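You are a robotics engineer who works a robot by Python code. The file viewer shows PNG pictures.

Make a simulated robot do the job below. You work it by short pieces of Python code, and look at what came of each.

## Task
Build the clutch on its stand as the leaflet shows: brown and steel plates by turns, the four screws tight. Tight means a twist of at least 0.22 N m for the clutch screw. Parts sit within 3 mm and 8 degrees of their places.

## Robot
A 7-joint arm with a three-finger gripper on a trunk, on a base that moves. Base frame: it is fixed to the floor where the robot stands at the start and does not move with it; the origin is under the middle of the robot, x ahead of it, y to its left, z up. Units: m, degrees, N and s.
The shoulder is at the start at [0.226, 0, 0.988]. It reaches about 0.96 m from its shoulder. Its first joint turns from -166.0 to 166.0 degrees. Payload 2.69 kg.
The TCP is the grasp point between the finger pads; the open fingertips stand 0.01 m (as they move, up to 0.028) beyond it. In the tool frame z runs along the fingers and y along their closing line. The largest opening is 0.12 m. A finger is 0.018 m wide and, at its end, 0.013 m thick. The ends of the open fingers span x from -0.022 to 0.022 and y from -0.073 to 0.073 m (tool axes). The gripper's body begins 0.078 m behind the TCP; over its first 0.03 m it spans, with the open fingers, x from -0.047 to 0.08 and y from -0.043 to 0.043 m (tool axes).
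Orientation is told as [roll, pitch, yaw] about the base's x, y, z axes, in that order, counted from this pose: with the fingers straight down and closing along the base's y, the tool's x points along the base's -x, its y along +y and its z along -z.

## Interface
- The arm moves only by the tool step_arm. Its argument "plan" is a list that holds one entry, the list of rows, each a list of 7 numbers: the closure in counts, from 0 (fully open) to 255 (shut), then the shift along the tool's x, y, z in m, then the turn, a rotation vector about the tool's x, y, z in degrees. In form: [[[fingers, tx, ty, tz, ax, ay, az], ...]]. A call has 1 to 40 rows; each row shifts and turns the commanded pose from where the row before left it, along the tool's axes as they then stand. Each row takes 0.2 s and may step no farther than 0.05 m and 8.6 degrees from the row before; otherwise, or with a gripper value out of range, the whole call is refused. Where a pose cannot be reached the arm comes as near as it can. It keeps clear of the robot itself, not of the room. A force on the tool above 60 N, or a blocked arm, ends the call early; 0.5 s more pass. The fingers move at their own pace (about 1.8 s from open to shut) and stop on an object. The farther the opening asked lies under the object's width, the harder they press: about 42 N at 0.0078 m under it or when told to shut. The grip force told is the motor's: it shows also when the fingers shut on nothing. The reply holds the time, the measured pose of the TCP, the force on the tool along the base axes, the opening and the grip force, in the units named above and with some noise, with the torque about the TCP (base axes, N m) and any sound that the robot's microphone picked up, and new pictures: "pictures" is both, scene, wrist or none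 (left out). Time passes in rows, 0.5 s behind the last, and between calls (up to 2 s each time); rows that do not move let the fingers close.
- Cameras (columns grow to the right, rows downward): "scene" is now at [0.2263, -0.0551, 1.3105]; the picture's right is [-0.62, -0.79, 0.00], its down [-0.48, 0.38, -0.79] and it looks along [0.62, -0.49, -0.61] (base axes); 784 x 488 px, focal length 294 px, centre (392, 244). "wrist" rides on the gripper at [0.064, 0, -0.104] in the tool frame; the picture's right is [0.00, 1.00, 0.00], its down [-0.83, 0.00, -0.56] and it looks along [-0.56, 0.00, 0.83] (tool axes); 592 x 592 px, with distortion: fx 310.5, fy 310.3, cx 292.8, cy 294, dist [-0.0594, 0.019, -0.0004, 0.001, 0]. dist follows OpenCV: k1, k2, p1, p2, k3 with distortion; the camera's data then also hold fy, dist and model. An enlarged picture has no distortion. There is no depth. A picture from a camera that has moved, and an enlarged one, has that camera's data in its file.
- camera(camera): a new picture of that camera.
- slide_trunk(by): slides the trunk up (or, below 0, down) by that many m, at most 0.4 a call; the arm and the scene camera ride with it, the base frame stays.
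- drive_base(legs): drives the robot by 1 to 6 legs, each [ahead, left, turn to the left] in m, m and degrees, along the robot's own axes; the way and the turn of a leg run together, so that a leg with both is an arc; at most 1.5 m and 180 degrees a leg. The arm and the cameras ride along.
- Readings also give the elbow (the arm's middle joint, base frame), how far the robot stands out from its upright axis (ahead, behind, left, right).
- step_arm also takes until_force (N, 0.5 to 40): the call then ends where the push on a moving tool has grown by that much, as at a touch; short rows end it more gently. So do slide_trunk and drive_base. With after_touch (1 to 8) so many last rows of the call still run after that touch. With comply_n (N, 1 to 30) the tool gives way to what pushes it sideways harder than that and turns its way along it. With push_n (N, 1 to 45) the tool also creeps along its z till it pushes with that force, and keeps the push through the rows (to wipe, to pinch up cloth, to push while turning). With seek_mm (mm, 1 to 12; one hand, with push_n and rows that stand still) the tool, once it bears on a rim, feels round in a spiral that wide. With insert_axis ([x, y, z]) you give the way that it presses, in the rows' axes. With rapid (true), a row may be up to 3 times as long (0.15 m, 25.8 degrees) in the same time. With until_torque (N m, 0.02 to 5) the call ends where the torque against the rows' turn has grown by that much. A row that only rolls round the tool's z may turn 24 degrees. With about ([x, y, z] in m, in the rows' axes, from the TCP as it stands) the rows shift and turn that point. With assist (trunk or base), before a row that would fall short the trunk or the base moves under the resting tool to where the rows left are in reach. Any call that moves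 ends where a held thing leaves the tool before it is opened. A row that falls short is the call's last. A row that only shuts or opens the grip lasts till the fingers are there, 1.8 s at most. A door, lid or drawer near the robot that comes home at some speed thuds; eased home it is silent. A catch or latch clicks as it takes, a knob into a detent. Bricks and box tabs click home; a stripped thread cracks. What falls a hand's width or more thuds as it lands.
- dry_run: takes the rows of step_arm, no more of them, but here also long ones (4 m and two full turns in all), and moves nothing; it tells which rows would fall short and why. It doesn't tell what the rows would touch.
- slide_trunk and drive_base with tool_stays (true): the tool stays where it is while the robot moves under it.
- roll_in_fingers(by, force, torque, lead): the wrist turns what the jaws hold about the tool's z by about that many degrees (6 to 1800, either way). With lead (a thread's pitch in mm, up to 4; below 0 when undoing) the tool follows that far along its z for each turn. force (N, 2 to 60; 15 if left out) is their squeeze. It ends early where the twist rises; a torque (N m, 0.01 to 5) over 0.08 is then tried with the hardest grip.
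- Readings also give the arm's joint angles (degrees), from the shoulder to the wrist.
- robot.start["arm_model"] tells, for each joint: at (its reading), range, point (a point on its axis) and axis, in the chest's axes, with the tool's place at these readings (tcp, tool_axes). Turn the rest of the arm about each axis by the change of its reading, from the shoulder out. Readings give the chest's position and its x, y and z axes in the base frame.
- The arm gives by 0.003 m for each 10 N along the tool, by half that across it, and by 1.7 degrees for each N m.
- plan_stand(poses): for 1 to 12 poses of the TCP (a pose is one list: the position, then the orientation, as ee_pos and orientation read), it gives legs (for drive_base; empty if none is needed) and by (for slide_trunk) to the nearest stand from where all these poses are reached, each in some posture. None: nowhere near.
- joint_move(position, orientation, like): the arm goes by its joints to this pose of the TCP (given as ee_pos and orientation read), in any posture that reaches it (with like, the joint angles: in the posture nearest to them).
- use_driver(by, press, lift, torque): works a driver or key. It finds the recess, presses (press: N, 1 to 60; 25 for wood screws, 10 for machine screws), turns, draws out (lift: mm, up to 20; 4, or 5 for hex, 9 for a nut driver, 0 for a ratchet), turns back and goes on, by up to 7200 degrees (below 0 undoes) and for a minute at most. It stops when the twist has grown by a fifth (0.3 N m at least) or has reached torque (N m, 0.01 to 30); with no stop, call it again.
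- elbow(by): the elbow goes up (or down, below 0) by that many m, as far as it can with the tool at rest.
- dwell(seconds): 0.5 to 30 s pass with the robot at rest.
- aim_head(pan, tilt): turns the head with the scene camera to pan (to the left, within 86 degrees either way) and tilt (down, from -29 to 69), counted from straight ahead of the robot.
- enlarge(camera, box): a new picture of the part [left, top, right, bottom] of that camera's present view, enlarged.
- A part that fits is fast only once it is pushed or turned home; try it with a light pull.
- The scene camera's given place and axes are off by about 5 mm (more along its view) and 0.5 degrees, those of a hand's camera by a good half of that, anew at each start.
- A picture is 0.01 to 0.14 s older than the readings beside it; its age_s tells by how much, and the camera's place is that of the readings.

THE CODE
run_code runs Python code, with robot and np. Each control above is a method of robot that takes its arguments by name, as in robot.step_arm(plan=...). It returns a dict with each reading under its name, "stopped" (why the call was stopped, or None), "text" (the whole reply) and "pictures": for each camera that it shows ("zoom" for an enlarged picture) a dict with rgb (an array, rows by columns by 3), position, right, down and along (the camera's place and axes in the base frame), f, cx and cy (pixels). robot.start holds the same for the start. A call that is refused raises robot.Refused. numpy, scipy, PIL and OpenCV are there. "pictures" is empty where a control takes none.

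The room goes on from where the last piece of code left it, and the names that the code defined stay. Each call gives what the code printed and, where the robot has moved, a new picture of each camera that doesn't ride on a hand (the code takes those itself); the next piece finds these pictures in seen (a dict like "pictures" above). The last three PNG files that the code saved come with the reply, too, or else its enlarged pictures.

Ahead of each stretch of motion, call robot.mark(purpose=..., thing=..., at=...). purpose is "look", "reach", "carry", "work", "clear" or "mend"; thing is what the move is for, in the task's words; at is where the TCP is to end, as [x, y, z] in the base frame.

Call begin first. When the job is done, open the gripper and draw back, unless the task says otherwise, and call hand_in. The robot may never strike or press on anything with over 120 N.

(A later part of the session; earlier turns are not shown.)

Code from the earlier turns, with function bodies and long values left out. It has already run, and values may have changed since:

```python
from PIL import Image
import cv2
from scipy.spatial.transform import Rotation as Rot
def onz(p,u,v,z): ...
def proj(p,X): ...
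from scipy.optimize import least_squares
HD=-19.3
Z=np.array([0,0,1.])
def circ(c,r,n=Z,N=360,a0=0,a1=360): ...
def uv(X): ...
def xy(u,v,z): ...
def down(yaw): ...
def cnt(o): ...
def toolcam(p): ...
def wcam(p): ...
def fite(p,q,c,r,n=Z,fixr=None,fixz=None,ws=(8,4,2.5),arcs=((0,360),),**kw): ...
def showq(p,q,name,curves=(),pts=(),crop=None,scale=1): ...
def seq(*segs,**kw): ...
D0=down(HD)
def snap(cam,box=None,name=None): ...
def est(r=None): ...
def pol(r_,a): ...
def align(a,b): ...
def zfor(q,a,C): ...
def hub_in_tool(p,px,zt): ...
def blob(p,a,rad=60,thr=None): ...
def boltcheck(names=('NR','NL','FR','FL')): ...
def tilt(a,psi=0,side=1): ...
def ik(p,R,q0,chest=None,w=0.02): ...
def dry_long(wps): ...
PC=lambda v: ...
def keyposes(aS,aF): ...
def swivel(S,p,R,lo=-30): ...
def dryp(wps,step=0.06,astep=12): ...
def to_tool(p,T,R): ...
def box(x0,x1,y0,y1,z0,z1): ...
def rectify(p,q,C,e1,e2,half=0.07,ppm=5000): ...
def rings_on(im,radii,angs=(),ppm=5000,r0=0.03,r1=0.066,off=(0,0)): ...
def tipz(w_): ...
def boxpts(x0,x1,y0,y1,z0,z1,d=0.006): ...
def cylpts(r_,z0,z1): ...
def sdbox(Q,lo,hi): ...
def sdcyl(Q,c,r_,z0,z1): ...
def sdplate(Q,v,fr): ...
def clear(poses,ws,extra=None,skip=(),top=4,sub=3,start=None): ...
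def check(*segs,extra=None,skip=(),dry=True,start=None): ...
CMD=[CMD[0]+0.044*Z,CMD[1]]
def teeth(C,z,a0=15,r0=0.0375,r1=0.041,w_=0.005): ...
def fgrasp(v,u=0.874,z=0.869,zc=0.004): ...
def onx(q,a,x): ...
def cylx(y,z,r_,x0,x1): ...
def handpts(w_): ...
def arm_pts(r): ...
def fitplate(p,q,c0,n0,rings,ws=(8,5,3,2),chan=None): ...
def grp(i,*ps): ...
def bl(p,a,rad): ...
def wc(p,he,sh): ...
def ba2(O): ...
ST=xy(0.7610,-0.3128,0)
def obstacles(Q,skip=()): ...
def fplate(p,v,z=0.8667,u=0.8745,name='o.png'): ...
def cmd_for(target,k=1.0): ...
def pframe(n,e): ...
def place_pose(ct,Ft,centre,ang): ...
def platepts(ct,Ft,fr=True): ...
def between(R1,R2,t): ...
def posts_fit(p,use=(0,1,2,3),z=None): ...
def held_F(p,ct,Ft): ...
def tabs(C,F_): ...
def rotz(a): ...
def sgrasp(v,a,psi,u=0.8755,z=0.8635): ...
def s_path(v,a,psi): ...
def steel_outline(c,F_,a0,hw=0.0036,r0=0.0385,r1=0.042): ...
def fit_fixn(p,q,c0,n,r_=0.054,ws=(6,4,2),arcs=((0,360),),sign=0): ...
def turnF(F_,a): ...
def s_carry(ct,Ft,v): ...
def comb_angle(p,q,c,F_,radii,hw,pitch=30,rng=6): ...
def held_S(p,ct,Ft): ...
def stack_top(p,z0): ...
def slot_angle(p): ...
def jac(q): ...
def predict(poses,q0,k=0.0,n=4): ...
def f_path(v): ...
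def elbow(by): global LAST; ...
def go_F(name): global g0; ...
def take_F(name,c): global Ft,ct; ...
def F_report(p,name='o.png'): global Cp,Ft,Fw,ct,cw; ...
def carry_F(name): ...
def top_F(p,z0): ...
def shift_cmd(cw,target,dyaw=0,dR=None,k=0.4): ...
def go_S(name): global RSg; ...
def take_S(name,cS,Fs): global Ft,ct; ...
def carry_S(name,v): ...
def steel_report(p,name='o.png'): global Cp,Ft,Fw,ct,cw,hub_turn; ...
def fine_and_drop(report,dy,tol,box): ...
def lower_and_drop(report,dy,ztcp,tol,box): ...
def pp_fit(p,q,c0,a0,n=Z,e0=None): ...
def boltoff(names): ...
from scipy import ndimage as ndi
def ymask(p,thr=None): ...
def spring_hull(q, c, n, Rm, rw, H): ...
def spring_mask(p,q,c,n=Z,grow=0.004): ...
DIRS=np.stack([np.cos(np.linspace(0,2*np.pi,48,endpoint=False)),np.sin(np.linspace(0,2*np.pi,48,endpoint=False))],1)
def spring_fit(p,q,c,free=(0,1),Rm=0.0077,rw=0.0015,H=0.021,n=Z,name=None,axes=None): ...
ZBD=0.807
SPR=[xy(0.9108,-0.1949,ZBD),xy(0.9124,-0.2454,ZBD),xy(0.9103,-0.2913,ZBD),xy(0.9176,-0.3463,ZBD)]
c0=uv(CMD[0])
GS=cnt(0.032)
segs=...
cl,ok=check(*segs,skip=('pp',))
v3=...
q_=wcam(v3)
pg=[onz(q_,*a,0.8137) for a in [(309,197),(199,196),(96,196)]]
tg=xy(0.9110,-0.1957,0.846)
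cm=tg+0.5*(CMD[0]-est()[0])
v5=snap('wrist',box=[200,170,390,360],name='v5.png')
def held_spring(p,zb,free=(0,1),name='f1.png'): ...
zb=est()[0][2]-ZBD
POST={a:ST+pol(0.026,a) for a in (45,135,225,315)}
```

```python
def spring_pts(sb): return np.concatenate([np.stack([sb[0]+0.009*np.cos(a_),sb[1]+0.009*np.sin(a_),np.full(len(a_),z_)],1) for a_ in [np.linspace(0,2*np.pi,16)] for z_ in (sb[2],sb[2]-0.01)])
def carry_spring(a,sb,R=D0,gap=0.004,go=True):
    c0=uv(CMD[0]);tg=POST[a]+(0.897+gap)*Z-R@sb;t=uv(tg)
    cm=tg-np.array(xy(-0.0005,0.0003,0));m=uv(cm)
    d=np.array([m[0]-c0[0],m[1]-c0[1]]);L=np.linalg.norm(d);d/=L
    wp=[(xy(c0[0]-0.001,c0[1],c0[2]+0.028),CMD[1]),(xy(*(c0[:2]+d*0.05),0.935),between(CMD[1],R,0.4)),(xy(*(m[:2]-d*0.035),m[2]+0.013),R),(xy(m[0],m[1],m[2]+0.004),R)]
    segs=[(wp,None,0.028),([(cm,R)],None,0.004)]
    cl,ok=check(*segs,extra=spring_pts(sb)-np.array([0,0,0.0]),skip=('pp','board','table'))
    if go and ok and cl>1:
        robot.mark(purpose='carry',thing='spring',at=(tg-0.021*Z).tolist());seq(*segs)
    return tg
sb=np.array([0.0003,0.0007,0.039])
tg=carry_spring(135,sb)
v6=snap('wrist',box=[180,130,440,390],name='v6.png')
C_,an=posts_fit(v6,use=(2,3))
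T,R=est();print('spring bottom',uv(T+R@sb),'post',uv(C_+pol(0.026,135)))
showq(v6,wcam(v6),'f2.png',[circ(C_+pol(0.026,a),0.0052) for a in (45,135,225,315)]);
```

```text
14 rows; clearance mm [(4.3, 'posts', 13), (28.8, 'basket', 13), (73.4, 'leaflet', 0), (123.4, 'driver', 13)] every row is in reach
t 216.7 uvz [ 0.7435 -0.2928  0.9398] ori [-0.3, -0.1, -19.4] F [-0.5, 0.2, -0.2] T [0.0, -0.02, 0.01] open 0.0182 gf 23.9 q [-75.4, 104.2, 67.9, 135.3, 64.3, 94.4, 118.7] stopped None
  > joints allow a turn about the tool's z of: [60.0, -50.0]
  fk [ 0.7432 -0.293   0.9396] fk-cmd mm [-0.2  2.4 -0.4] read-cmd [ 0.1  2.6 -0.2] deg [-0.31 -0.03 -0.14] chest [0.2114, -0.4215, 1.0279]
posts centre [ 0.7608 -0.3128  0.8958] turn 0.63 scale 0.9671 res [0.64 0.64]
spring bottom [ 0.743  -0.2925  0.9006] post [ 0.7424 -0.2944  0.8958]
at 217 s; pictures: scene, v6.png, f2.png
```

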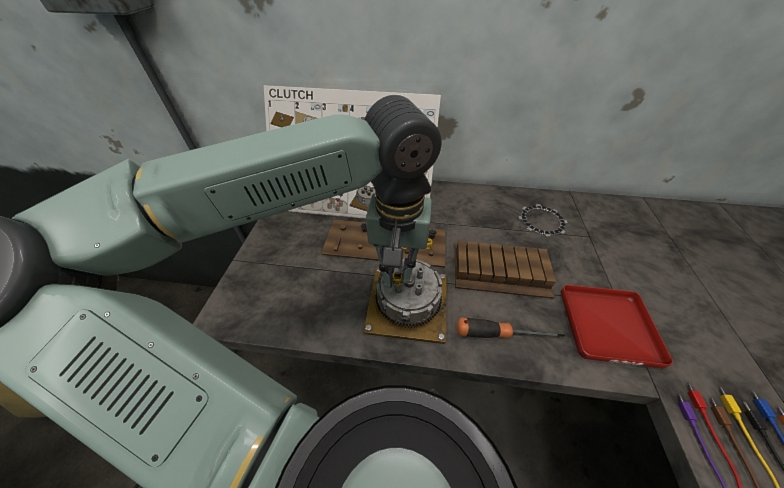

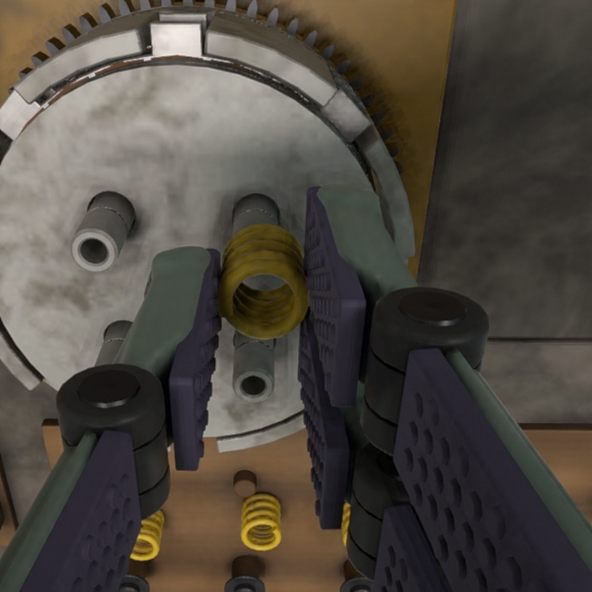

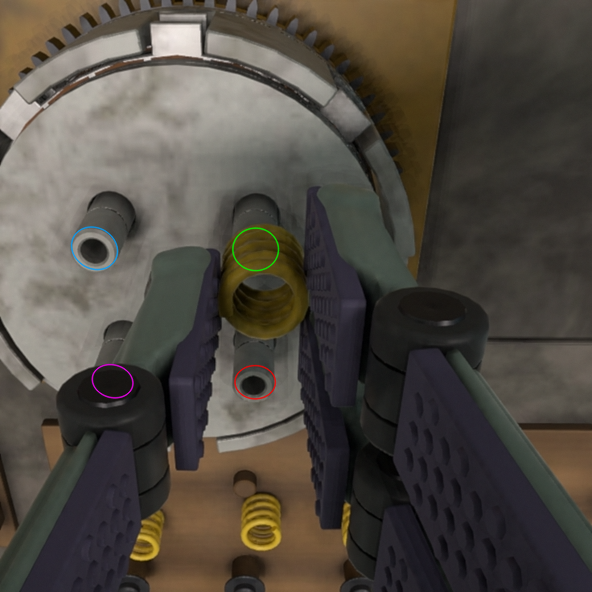

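```python
for z_ in (0.8958,0.897,0.898):
    C_,an=posts_fit(v6,use=(0,2),z=z_)
sb2=held_spring(v6,0.039)
T,R=est();print('spring bottom',uv(T+R@sb),uv(T+R@sb2),'post',uv(C_+pol(0.026,135)))
```

```text
posts centre [ 0.7616 -0.3131  0.8958] turn -0.53 scale 1.0011 res [0.24 0.24]
posts centre [ 0.7609 -0.3129  0.897 ] turn -0.54 scale 0.9929 res [0.31 0.31]
posts centre [ 0.7604 -0.3128  0.898 ] turn -0.55 scale 0.9861 res [0.44 0.44]
spring bottom in tool mm [ 0.17  0.41 39.  ] (array([ 7.6,  1.5, 19.5]), 1.58)
spring bottom [ 0.743  -0.2925  0.9006] [ 0.7431 -0.2928  0.9006] post [ 0.742  -0.2944  0.898 ]
at 217 s; pictures: f1.png
```

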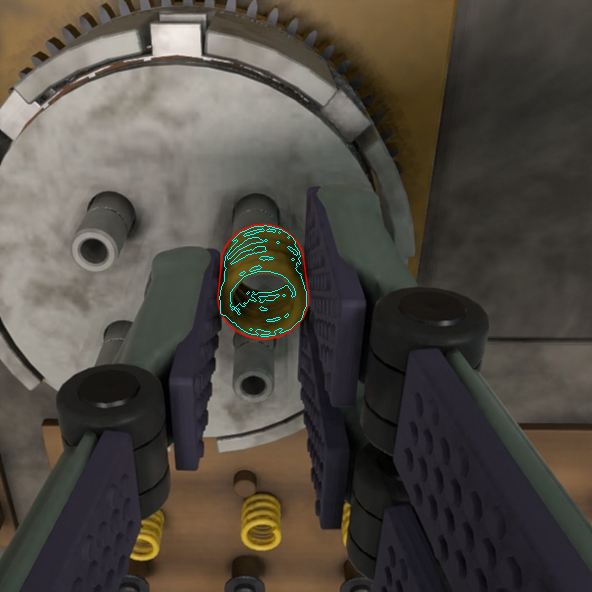

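```python
sb=np.array([0.0002,0.0005,0.039])
def spring_err(a,sb,use,name='v7.png'):
    p=snap('wrist',box=[160,130,430,400],name=name)
    C_,an=posts_fit(p,use=use,z=0.8962);T,R=est();e=(T+R@sb)-(C_+pol(0.026,a));print('spring - post mm (u,v,z)',np.round(uv(e)*1000,2));return e,p
seq(([(CMD[0]+xy(0,-0.0015,-0.002),D0)],None,0.002))
e,v7=spring_err(135,sb,(0,2))
```

```text
t 217.6 uvz [ 0.7433 -0.2973  0.9373] ori [-0.3, -0.2, -19.4] F [-0.4, -0.6, -0.1] T [0.01, 0.0, 0.01] open 0.0182 gf 23.8 q [-75.0, 104.2, 68.2, 135.5, 64.5, 94.1, 118.2] stopped None
  > joints allow a turn about the tool's z of: [60.0, -50.0]
  fk [ 0.7432 -0.2957  0.9376] fk-cmd mm [-0.3  1.2 -0.4] read-cmd [-0.1 -0.4 -0.7] deg [-0.34 -0.03 -0.13] chest [0.2114, -0.4216, 1.0279]
posts centre [ 0.7616 -0.3137  0.8962] turn -0.48 scale 1.002 res [0.23 0.23]
spring - post mm (u,v,z) [-0.14 -0.31  2.34]
at 218 s; pictures: scene, v7.png
```

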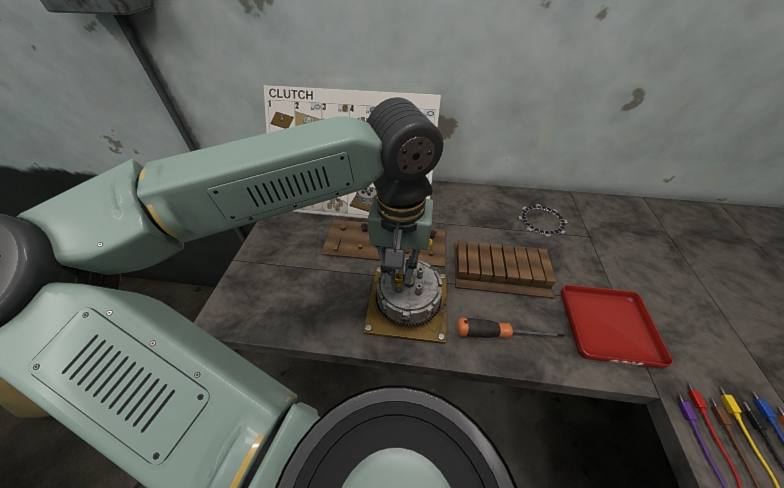

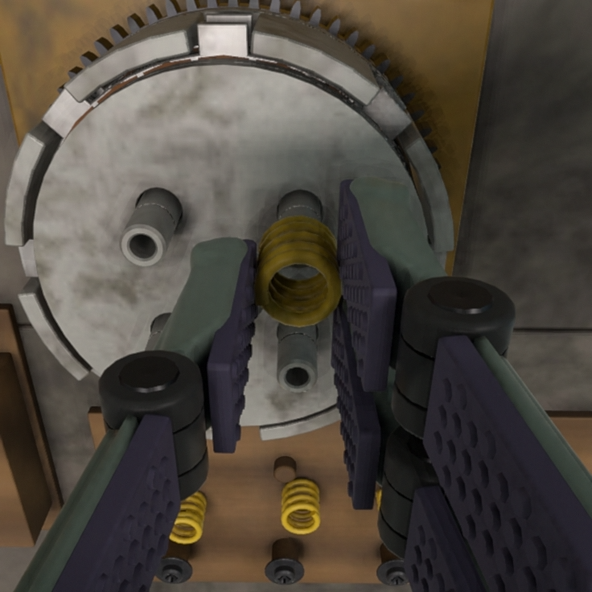

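```python
robot.mark(purpose='carry',thing='spring',at=(POST[135]+0.914*Z).tolist())
seq(([(CMD[0]+xy(0,0.0003,-0.005),D0)],None,0.003),([(CMD[0]+xy(0,0.0003,-0.023),D0)],None,0.006),until_force=4)
v8=snap('wrist',box=[160,130,430,400],name='v8.png')
```

```text
t 219.0 uvz [ 0.7449 -0.2965  0.9336] ori [-0.3, -0.2, -19.4] F [-0.2, 0.7, 0.3] T [0.05, 0.0, 0.01] open 0.0182 gf 23.5 q [-74.7, 104.1, 68.8, 135.6, 65.0, 93.9, 118.0] stopped stopped in row 4: the force on the tool changed by as much as was asked; the commanded pose now lies on the row's line, as far along as the tool got
  > joints allow a turn about the tool's z of: [60.0, -60.0]
  > stopped in row 4: the force on the tool changed by as much as was asked; the commanded pose now lies on the row's line, as far along as the tool got
  fk [ 0.7439 -0.2964  0.9342] fk-cmd mm [0.5 0.3 0. ] read-cmd [ 1.4  0.2 -0.6] deg [-0.19 -0.   -0.13] chest [0.2114, -0.4216, 1.0279]
at 219 s; pictures: scene, v8.png
```

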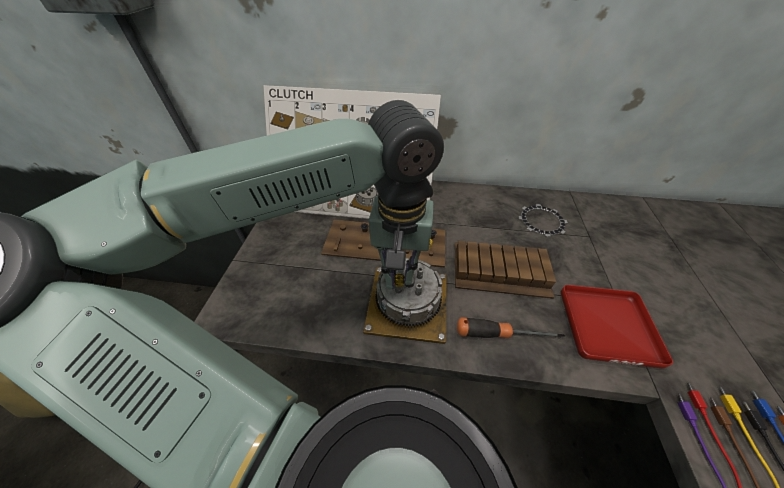

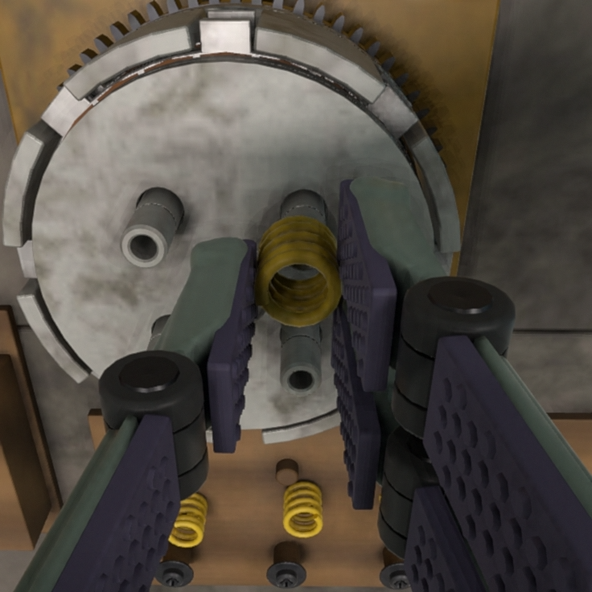

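```python
C_,an=posts_fit(v8,use=(0,2),z=0.8962);sb2=held_spring(v8,0.039);T,R=est();print(np.round(uv((T+R@sb)-(C_+pol(0.026,135)))*1000,2))
v9=snap('wrist',box=[250,200,350,300],name='v9.png')
```

```text
posts centre [ 0.7611 -0.3132  0.8962] turn -0.43 scale 0.9998 res [0.2 0.2]
spring bottom in tool mm [ 0.19  0.45 39.  ] (array([ 7.6,  1.5, 19.5]), 1.63)
[ 1.21 -1.3  -1.06]
at 219 s; pictures: f1.png, v9.png
```

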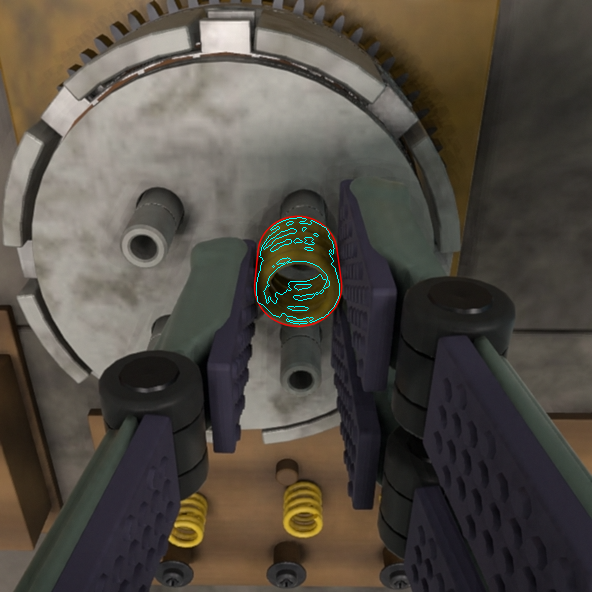

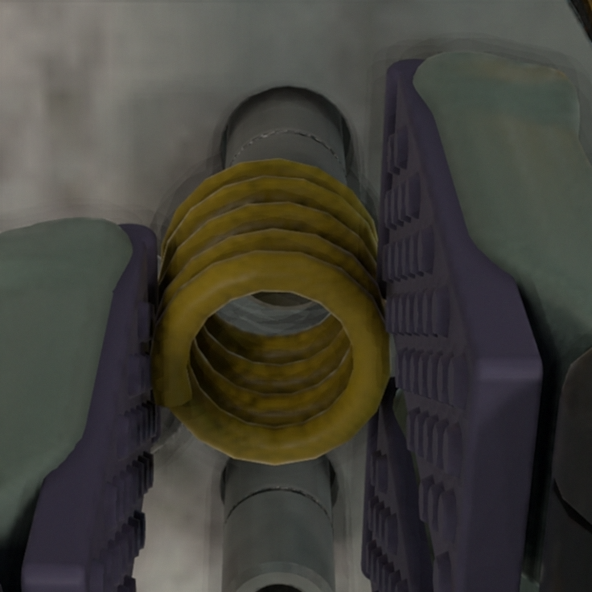

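```python
seq(([(CMD[0]+xy(-0.0010,0.0011,0.0003),D0)],None,0.002),('still',None,1),([(CMD[0]+xy(-0.0010,0.0011,-0.004),D0)],None,0.002),([(CMD[0]+xy(-0.0010,0.0011,-0.021),D0)],None,0.006),until_force=4)
v8=snap('wrist',box=[160,130,430,400],name='v8.png')
C_,an=posts_fit(v8,use=(0,2),z=0.8962);T,R=est();print(np.round(uv((T+R@sb)-(C_+pol(0.026,135)))*1000,2))
```

```text
t 222.0 uvz [ 0.7443 -0.2942  0.9137] ori [-0.3, -0.2, -19.4] F [1.0, -0.4, 1.5] T [-0.03, 0.0, 0.0] open 0.0182 gf 23.5 q [-75.2, 102.5, 71.5, 137.2, 68.0, 92.5, 117.9] stopped stopped in row 11: the force on the tool changed by as much as was asked; the commanded pose now lies on the row's line, as far along as the tool got
  > joints allow a turn about the tool's z of: [60.0, -70.0]
  > stopped in row 11: the force on the tool changed by as much as was asked; the commanded pose now lies on the row's line, as far along as the tool got
  fk [ 0.7431 -0.2945  0.9143] fk-cmd mm [0.7 1.1 0. ] read-cmd [ 1.9  1.3 -0.6] deg [-0.46 -0.09 -0.19] chest [0.2114, -0.4216, 1.0279]
posts centre [ 0.7611 -0.3132  0.8962] turn -0.44 scale 1.0015 res [0.2 0.2]
[  0.51   0.65 -21.03]
at 222 s; pictures: scene, v8.png
```

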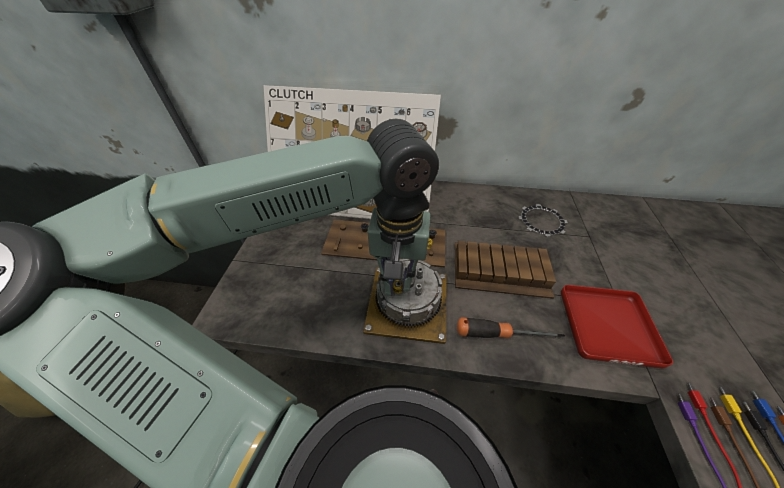

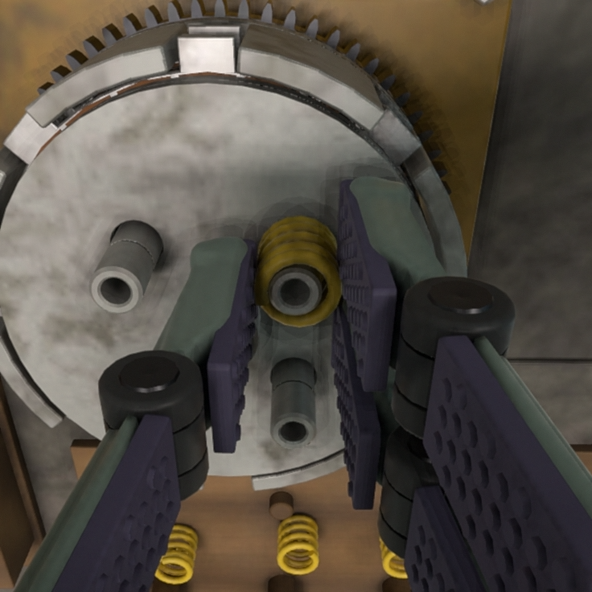

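```python
def springs_now(ks):
    p=snap('wrist');q=wcam(p)
    for k in ks:
        pc=proj(q,SPR[k]+0.01*Z)[0]
        try:
            z_=snap('wrist',box=[int(pc[0]-50),int(pc[1]-50),int(pc[0]+50),int(pc[1]+50)],name='tmp.png')
            o=spring_fit(z_,wcam(z_),SPR[k],Rm=0.0076,H=0.0195,name='f1.png');print(k,np.round(uv(o[0]-SPR[k])*1000,1),o[2])
        except Exception as ex: print(k,'hidden',ex)
springs_now([1,2,3])
def fetch_spring(k,release=0.027,go=True,ztip=0.8185):
    c0=uv(CMD[0]);tg=SPR[k].copy();tg[2]=ztip+0.0272;tg=tg+xy(0,-0.0005,0);m=uv(tg-xy(0.0005,0.0003,-0.0015))
    d=m[:2]-c0[:2];d/=np.linalg.norm(d)
    wp=[(xy(c0[0],c0[1],0.934),CMD[1]),(xy(*(c0[:2]+d*0.04),0.946),D0),(xy(*(m[:2]-d*0.04),0.925),D0),(xy(m[0],m[1],0.872),D0)]
    a=[('grip',cnt(release),2)];b=[(wp,lambda f:cnt(release) if f<1.3 else GS,0.028),([(xy(*m),D0)],None,0.011)];c=[('grip',cnt(0.0125),3)]
    cl,ok=check(([(CMD[0]+0.0001*Z,CMD[1])],cnt(release),0.01),*b,skip=('pp','posts'))
    if go and ok and cl>2:
        robot.mark(purpose='clear',thing='spring',at=xy(c0[0],c0[1],0.934).tolist());seq(*a)
        robot.mark(purpose='reach',thing='spring',at=tg.tolist());seq(*b,*c)
        p=snap('wrist',box=[200,170,390,360],name='v5.png');zb=est()[0][2]-ZBD+0.0007
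        return held_spring(p,zb)
fetch_spring(1,go=False)
```

```text
1 [15.3 -6.8  0. ] 35.51
2 [ 1.9 -1.   0. ] 0.81
3 [ 2.  -0.9  0. ] 6.28
15 rows; clearance mm [(-8.3, 'board', 14), (15.0, 'basket', 0), (20.7, 'table', 14), (70.2, 'leaflet', 14)] every row is in reach
at 222 s; pictures: scene, tmp.png, f1.png
```

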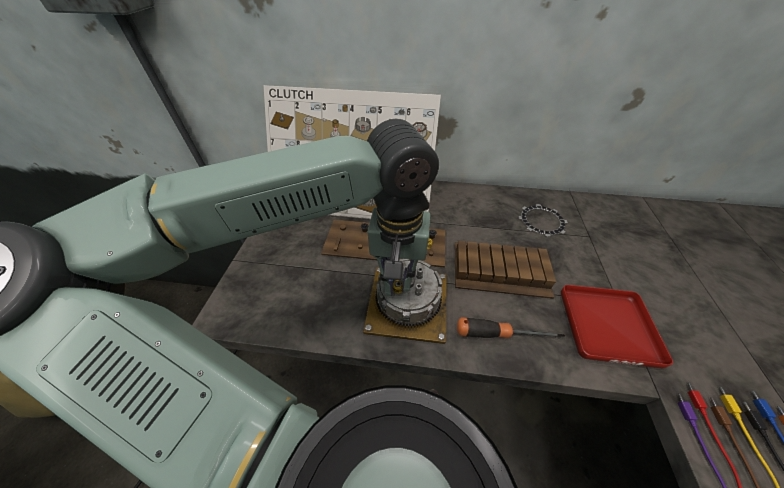

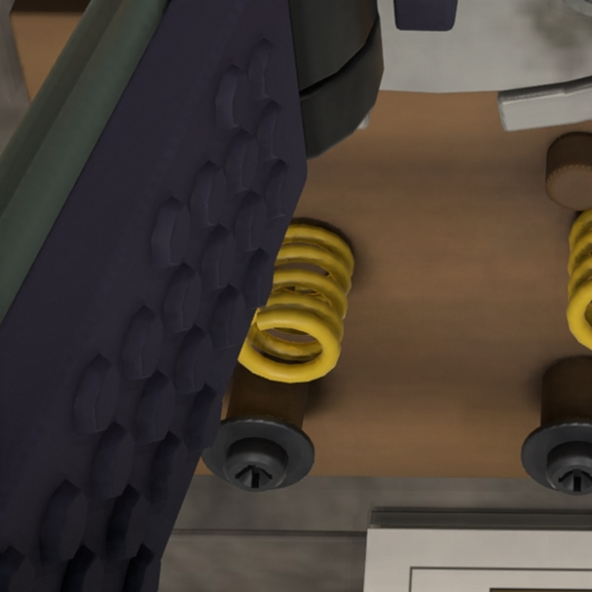

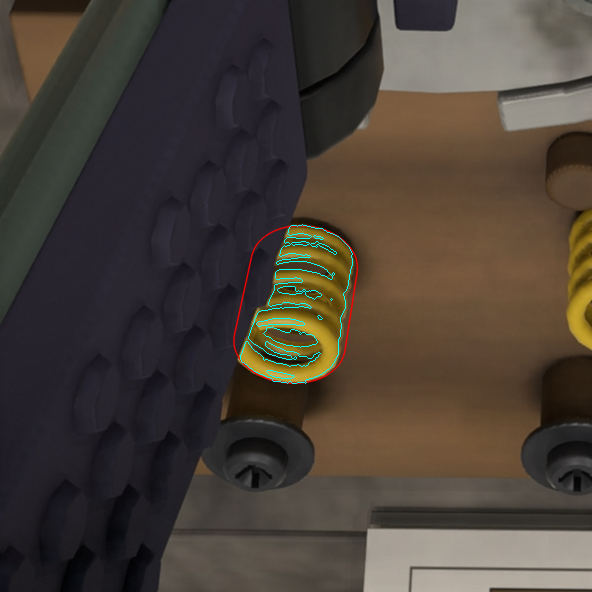

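```python
for k in (0,1,2):
    o=spring_fit(v3,wcam(v3),SPR[k],Rm=0.0076,H=0.0195);print(k,np.round(uv(o[0]-SPR[k])*1000,1),o[2])
def fetch_spring(k,release=0.027,go=True,ztip=0.8190):
    c0=uv(CMD[0]);tg=SPR[k].copy();tg[2]=ztip+0.0272;tg=tg+xy(0.0003,-0.0005,0);m=uv(tg-xy(0.0005,0.0003,-0.0015))
    d=m[:2]-c0[:2];d/=np.linalg.norm(d)
    wp=[(xy(c0[0],c0[1],0.934),CMD[1]),(xy(*(c0[:2]+d*0.04),0.946),D0),(xy(*(m[:2]-d*0.04),0.925),D0),(xy(m[0],m[1],0.872),D0)]
    a=[('grip',cnt(release),2)];b=[(wp,lambda f:cnt(release) if f<1.3 else GS,0.028),([(xy(*m),D0)],None,0.011)];c=[('grip',cnt(0.0125),3)]
    cl,ok=check(([(CMD[0]+0.0001*Z,CMD[1])],cnt(release),0.01),*b,skip=('pp','posts','board'))
    if go and ok and cl>2:
        robot.mark(purpose='clear',thing='spring',at=xy(c0[0],c0[1],0.934).tolist());seq(*a)
        robot.mark(purpose='reach',thing='spring',at=tg.tolist());seq(*b,*c)
        p=snap('wrist',box=[200,170,390,360],name='v5.png');zb=est()[0][2]-ZBD+0.0007
        return held_spring(p,zb)
sb=fetch_spring(1)
```

```text
0 [ 0.2 -1.   0. ] 0.73
1 [-0.7 -0.8  0. ] 0.81
2 [-0.4 -0.7  0. ] 0.88
15 rows; clearance mm [(15.0, 'basket', 0), (21.2, 'table', 14), (70.1, 'leaflet', 14), (102.4, 'driver', 0)] every row is in reach
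t 222.7 uvz [ 0.7434 -0.2937  0.9133] ori [-0.4, -0.1, -19.4] F [-0.3, 1.5, 1.2] T [0.0, 0.0, 0.0] open 0.027 gf 0.0 q [-75.4, 102.5, 71.4, 137.2, 68.0, 92.6, 118.0] stopped None
  > mean force: [0.35, 0.17, 1.48]
  > joints allow a turn about the tool's z of: [60.0, -70.0]
  fk [ 0.743  -0.2932  0.9148] fk-cmd mm [0.6 2.4 0.5] read-cmd [ 0.9  1.9 -1. ] deg [-0.41 -0.16 -0.11] chest [0.2114, -0.4215, 1.0279]
t 227.2 uvz [ 0.9126 -0.2456  0.8472] ori [-0.4, -0.1, -19.4] F [0.8, 0.0, 0.0] T [0.02, 0.0, -0.01] open 0.0179 gf 24.1 q [-61.3, 96.5, 86.7, 107.4, 82.7, 90.8, 136.1] stopped None
  > mean force: [0.14, 0.06, -0.22]
  > joints allow a turn about the tool's z of: [30.0, -310.0]
  fk [ 0.9125 -0.2457  0.8483] fk-cmd mm [0.3 0.5 0.6] read-cmd [ 0.4  0.6 -0.5] deg [-0.4  -0.08 -0.14] chest [0.2114, -0.4216, 1.0279]
spring bottom in tool mm [ 0.12  0.65 41.81] (array([ 7.6,  1.5, 19.5]), 1.9)
at 227 s; pictures: scene, v5.png, f1.png
```

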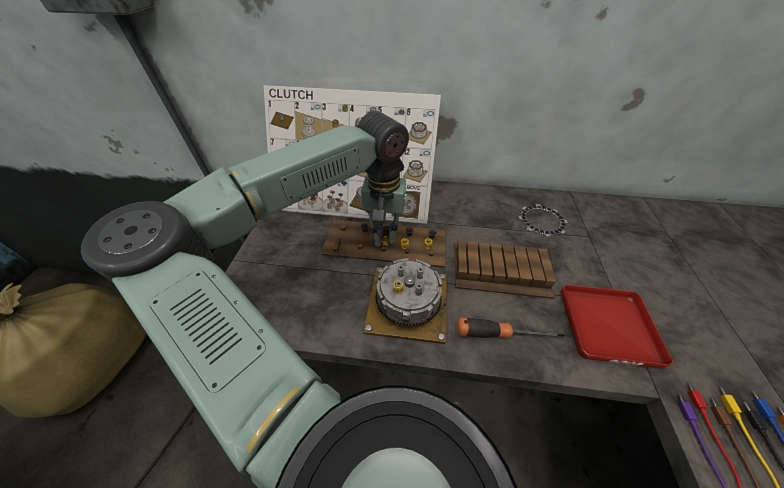

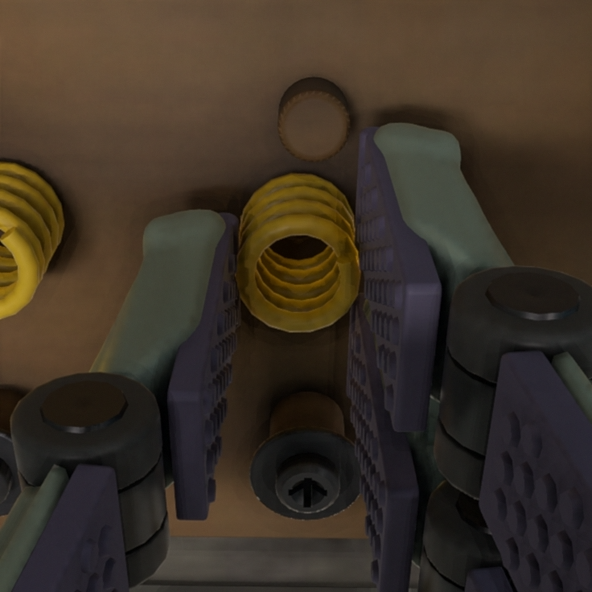

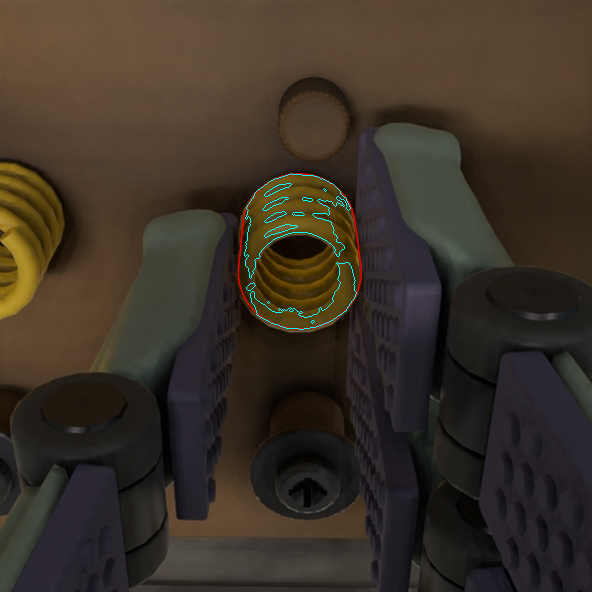

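```python
TURN=-0.4;ZP2=0.8962
def post_from(p,a,use,name='f2.png'):
    q=wcam(p);E=[];cv_=[]
    for b in use:
        c0=ST+xy(0.0002,-0.0003,ZP2)+pol(0.026,b+TURN)
        x=fite(p,q,c0,0.0031,fixz=ZP2,fixr=0.0031,ws=(7,4,3,2),sign=1,thr=1.5);E.append(x[0][:3]-pol(0.026,b+TURN)+pol(0.026,a+TURN));cv_.append(circ(x[0][:3],0.0031));print('  from',b,uv(E[-1]),x[1:])
    P_=np.mean(E,0);showq(p,q,name,cv_+[circ(P_,0.0052)]);return P_
def spring_err(a,sb,use):
    p=snap('wrist',box=[165,130,435,400],name='tmp.png')
    P_=post_from(p,a,use);T,R=est();e=(T+R@sb)-P_;print('spring - post mm (u,v,z)',np.round(uv(e)*1000,2));return e,p
def carry_spring(a,sb,R=D0,gap=0.003,go=True,offs=(0.0003,0.0009)):
    c0=uv(CMD[0]);tg=ST+xy(0.0002,-0.0003,ZP2+gap)+pol(0.026,a+TURN)-R@sb
    cm=tg-xy(*offs,0);m=uv(cm)
    d=np.array([m[0]-c0[0],m[1]-c0[1]]);L=np.linalg.norm(d);d/=L
    wp=[(xy(c0[0]-0.001,c0[1],c0[2]+0.028),CMD[1]),(xy(*(c0[:2]+d*0.05),0.940),between(CMD[1],R,0.4)),(xy(*(m[:2]-d*0.03),m[2]+0.018),R),(xy(m[0],m[1],m[2]+0.010),R)]
    segs=[(wp,None,0.028),([(cm,R)],None,0.004)]
    cl,ok=check(*segs,extra=spring_pts(sb),skip=('pp','board','table'))
    if go and ok and cl>1:
        robot.mark(purpose='carry',thing='spring',at=(tg-0.021*Z).tolist());seq(*segs)
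    return tg
tg=carry_spring(225,sb)
e,v7=spring_err(225,sb,(315,))
```

```text
16 rows; clearance mm [(2.5, 'posts', 15), (27.0, 'basket', 15), (72.4, 'leaflet', 0), (94.8, 'driver', 15)] every row is in reach
t 230.7 uvz [ 0.7441 -0.3333  0.9392] ori [-0.4, -0.1, -19.4] F [0.1, 0.0, -0.1] T [-0.04, -0.02, -0.03] open 0.0179 gf 24.1 q [-68.9, 105.3, 68.3, 135.6, 63.9, 93.1, 112.0] stopped None
  > joints allow a turn about the tool's z of: [70.0, -60.0]
  fk [ 0.7436 -0.3313  0.9388] fk-cmd mm [ 1.1  1.6 -2.2] read-cmd [ 1.6 -0.4 -1.8] deg [-0.4  -0.04 -0.13] chest [0.2111, -0.4221, 1.0283]
  from 315 [ 0.7425 -0.3317  0.8962] (0.081, 85)
spring - post mm (u,v,z) [1.15 0.56 0.87]
at 231 s; pictures: scene, tmp.png, f2.png
```

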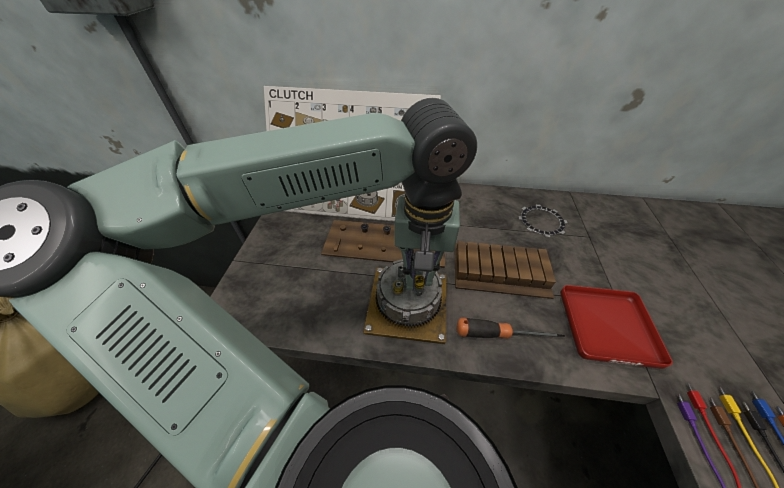

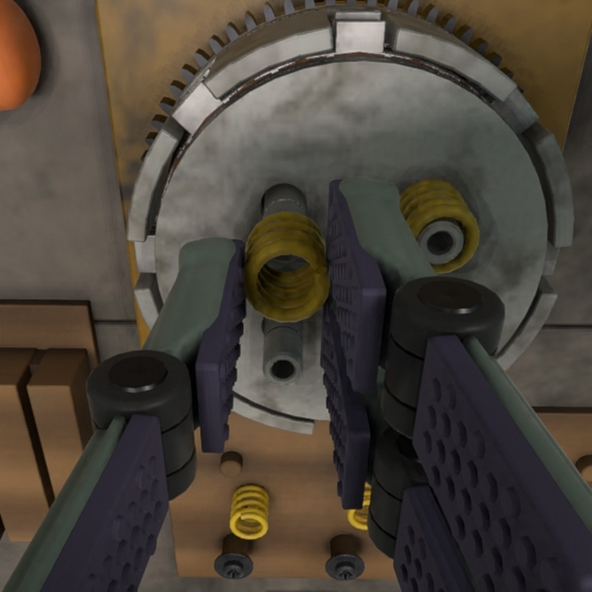

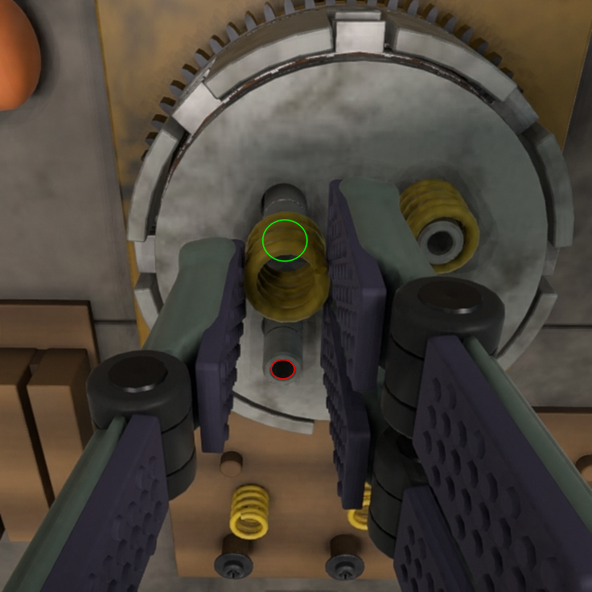

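```python
P_=post_from(v7,225,(315,135));T,R=est();e=(T+R@sb)-P_;print(np.round(uv(e)*1000,2))
def spring_down(e,zend=0.9205,gain=0.7):
    d=-gain*e;d[2]=0;c=CMD[0]+d;dz=zend-est()[0][2]
    seq(([(c+0.0003*Z,CMD[1])],None,0.002),([(c-0.004*Z,CMD[1])],None,0.002),([(c+(dz+0.0005)*Z,CMD[1])],None,0.006),until_force=4)
spring_down(e)
e,v7=spring_err(225,sb,(315,))
```

```text
from 315 [ 0.7425 -0.3317  0.8962] (0.081, 85)
  from 135 [ 0.7426 -0.332   0.8962] (0.06, 90)
[1.11 0.66 0.87]
t 232.7 uvz [ 0.7411 -0.3329  0.9366] ori [-0.2, -0.2, -19.4] F [-1.0, -0.4, 0.6] T [0.0, -0.02, -0.02] open 0.0175 gf 23.1 q [-69.1, 105.1, 68.4, 136.4, 64.1, 92.9, 111.5] stopped stopped in row 7: the force on the tool changed by as much as was asked; the commanded pose now lies on the row's line, as far along as the tool got
  > joints allow a turn about the tool's z of: [70.0, -60.0]
  > stopped in row 7: the force on the tool changed by as much as was asked; the commanded pose now lies on the row's line, as far along as the tool got
  fk [ 0.7401 -0.3316  0.9359] fk-cmd mm [-1.7  1.8  0. ] read-cmd [-0.7  0.5  0.7] deg [-0.34 -0.09 -0.11] chest [0.211, -0.422, 1.0282]
  from 315 [ 0.7424 -0.3313  0.8962] (0.074, 90)
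spring - post mm (u,v,z) [-2.16 -0.02 -2.03]
at 233 s; pictures: scene, tmp.png, f2.png
```

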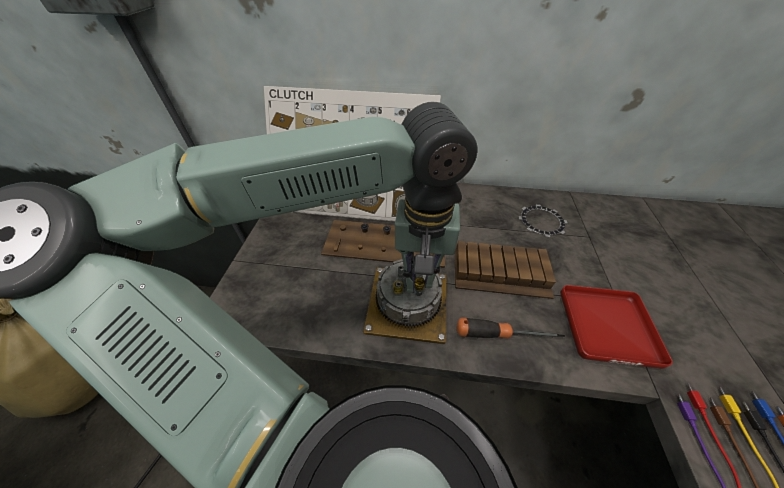

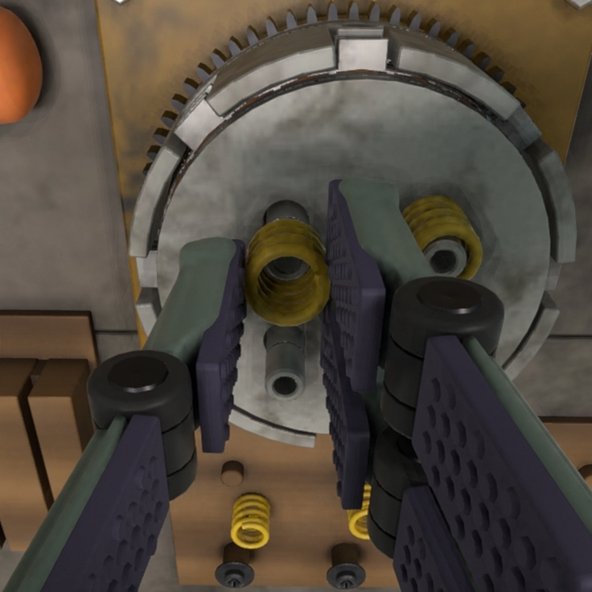

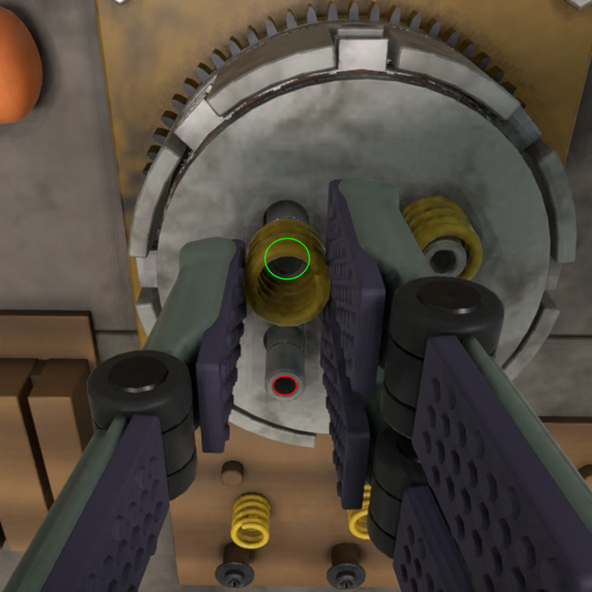

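```python
v9=snap('wrist',box=[246,200,346,300],name='v9.png')
q=toolcam(v9)
def spring_pose(p,sb,name='f1.png'):
    q=toolcam(p);piv=np.array([sb[0],sb[1],0.0245])
    m=spring_mask(p,q,sb,np.array([0,0,-1.]),0.004);yy,xx=np.nonzero(m);sup=(np.stack([xx,yy],1)@DIRS.T).max(0)+0.4
    def mod(y):
        n=Rot.from_rotvec([0,y[2],0]).apply([0,0,-1.]);c=piv+np.array([y[0],y[1],0])-n*(sb[2]-0.0245+y[3]);return c,n
    def res(y):
        c,n=mod(y);return np.concatenate([(spring_hull(q,c,n,0.0075,0.0015,0.0195)@DIRS.T).max(0)-sup,[y[0]*8000]])
    s=least_squares(res,[0,0,0,0],x_scale=[.001,.001,.05,.001],loss='soft_l1');c,n=mod(s.x)
    im=p['rgb'].copy();hp=spring_hull(q,c,n,0.0075,0.0015,0.0195);cv2.polylines(im,[np.round(cv2.convexHull(hp.astype(np.float32))*16).astype(np.int32)],True,(255,0,0),1,cv2.LINE_AA,4)
    im[m&~ndi.binary_erosion(m)]=(0,255,255);Image.fromarray(im).save(name)
    print('bottom',np.round(c*1000,2),'tilt',round(np.degrees(s.x[2]),1),np.round(s.x*1000,2),np.sqrt((s.fun**2).mean()));return c,n
spring_pose(v5,sb);c_,n_=spring_pose(v9,sb)
```

```text
bottom [ 0.44  0.83 39.56] tilt 1.4 [-0.05  0.18 24.42 -2.25] 1.6423462055081879
bottom [-1.13  0.6  39.58] tilt -4.6 [ -0.04  -0.04 -80.35  -2.18] 1.049467182212274
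at 233 s; pictures: v9.png, f1.png
```

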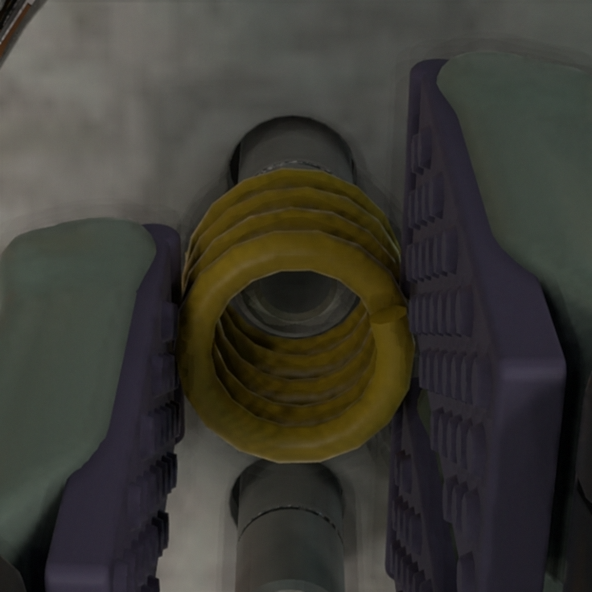

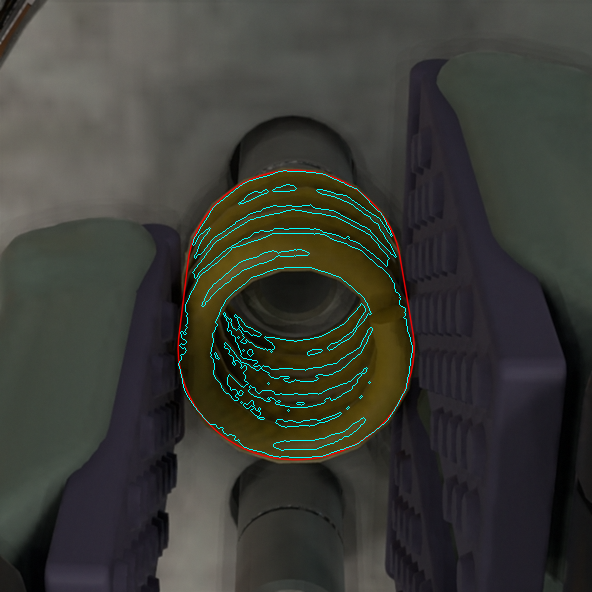

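```python
c=CMD[0]+xy(0.0008,0,0)
seq(([(c,D0)],None,0.002),([(c-0.003*Z,D0)],None,0.002),([(c-0.0155*Z,D0)],None,0.005),until_force=5)
e,v7=spring_err(225,sb,(315,))
```

```text
t 235.0 uvz [ 0.7425 -0.3326  0.9214] ori [-0.3, -0.1, -19.4] F [0.7, 0.7, 0.2] T [0.01, -0.02, 0.02] open 0.0175 gf 22.6 q [-68.7, 104.2, 70.8, 137.1, 66.5, 91.8, 111.2] stopped None
  > joints allow a turn about the tool's z of: [70.0, -70.0]
  fk [ 0.7426 -0.3321  0.9209] fk-cmd mm [0.1 1.2 0.5] read-cmd [-0.1  0.8  1. ] deg [-0.34 -0.14 -0.13] chest [0.2112, -0.4221, 1.0283]
  from 315 [ 0.7424 -0.3314  0.8962] (0.066, 81)
spring - post mm (u,v,z) [  0.27  -0.3  -17.06]
at 235 s; pictures: scene, tmp.png, f2.png
```

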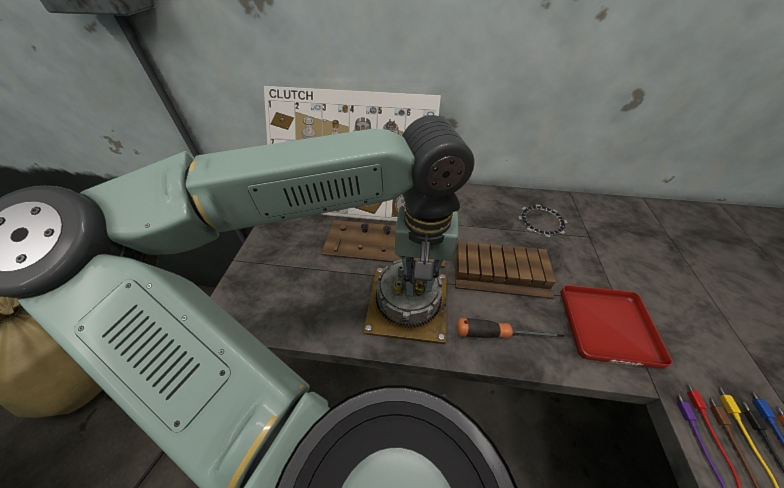

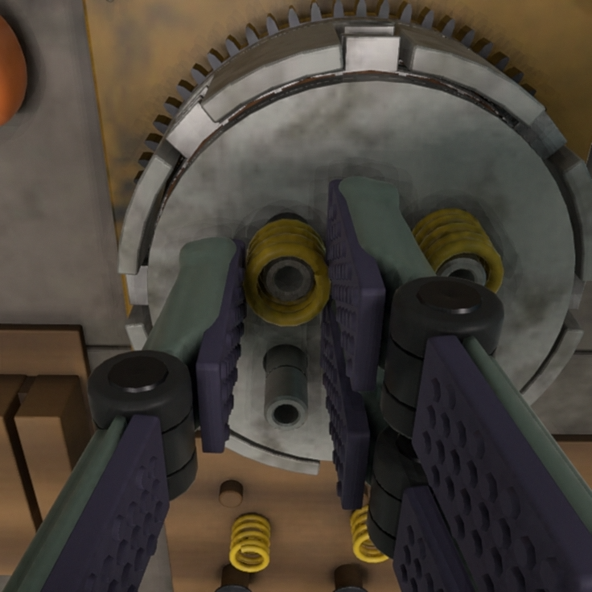

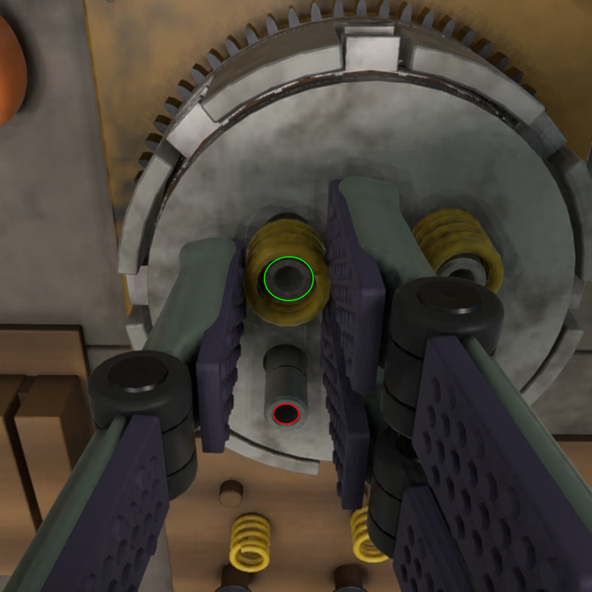

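```python
springs_now([3])
sb=fetch_spring(3,release=0.0238,ztip=0.8175)
```

```text
3 [ 0.8 -0.2  0. ] 0.97
15 rows; clearance mm [(19.7, 'table', 14), (21.1, 'basket', 0), (35.5, 'rackbase', 14), (37.1, 'block', 12)] every row is in reach
t 235.8 uvz [ 0.7423 -0.3321  0.9214] ori [-0.3, -0.2, -19.5] F [-0.7, -0.5, 0.4] T [-0.02, -0.01, 0.0] open 0.0238 gf 0.0 q [-68.8, 104.1, 70.8, 137.1, 66.5, 91.8, 111.2] stopped None
  > mean force: [0.09, -0.05, 0.02]
  > joints allow a turn about the tool's z of: [70.0, -70.0]
  fk [ 0.7426 -0.3318  0.9208] fk-cmd mm [0.1 1.6 0.4] read-cmd [-0.2  1.2  1. ] deg [-0.41 -0.08 -0.03] chest [0.2111, -0.4221, 1.0283]
t 240.2 uvz [ 0.917  -0.3485  0.8468] ori [0.1, -0.1, -19.5] F [0.8, -0.4, -0.4] T [0.04, -0.01, 0.01] open 0.0173 gf 23.6 q [-49.3, 99.6, 89.0, 107.8, 80.8, 88.0, 124.0] stopped None
  > mean force: [0.14, -0.3, 0.05]
  > joints allow a turn about the tool's z of: [40.0, -300.0]
  fk [ 0.9169 -0.3465  0.848 ] fk-cmd mm [-0.5  0.6  1.8] read-cmd [-0.4 -1.4  0.6] deg [ 0.04 -0.25 -0.1 ] chest [0.2111, -0.4221, 1.0287]
spring bottom in tool mm [-1.13  0.85 41.52] (array([ 7.6,  1.5, 19.5]), 1.66)
at 240 s; pictures: scene, tmp.png, v5.png, f1.png
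```

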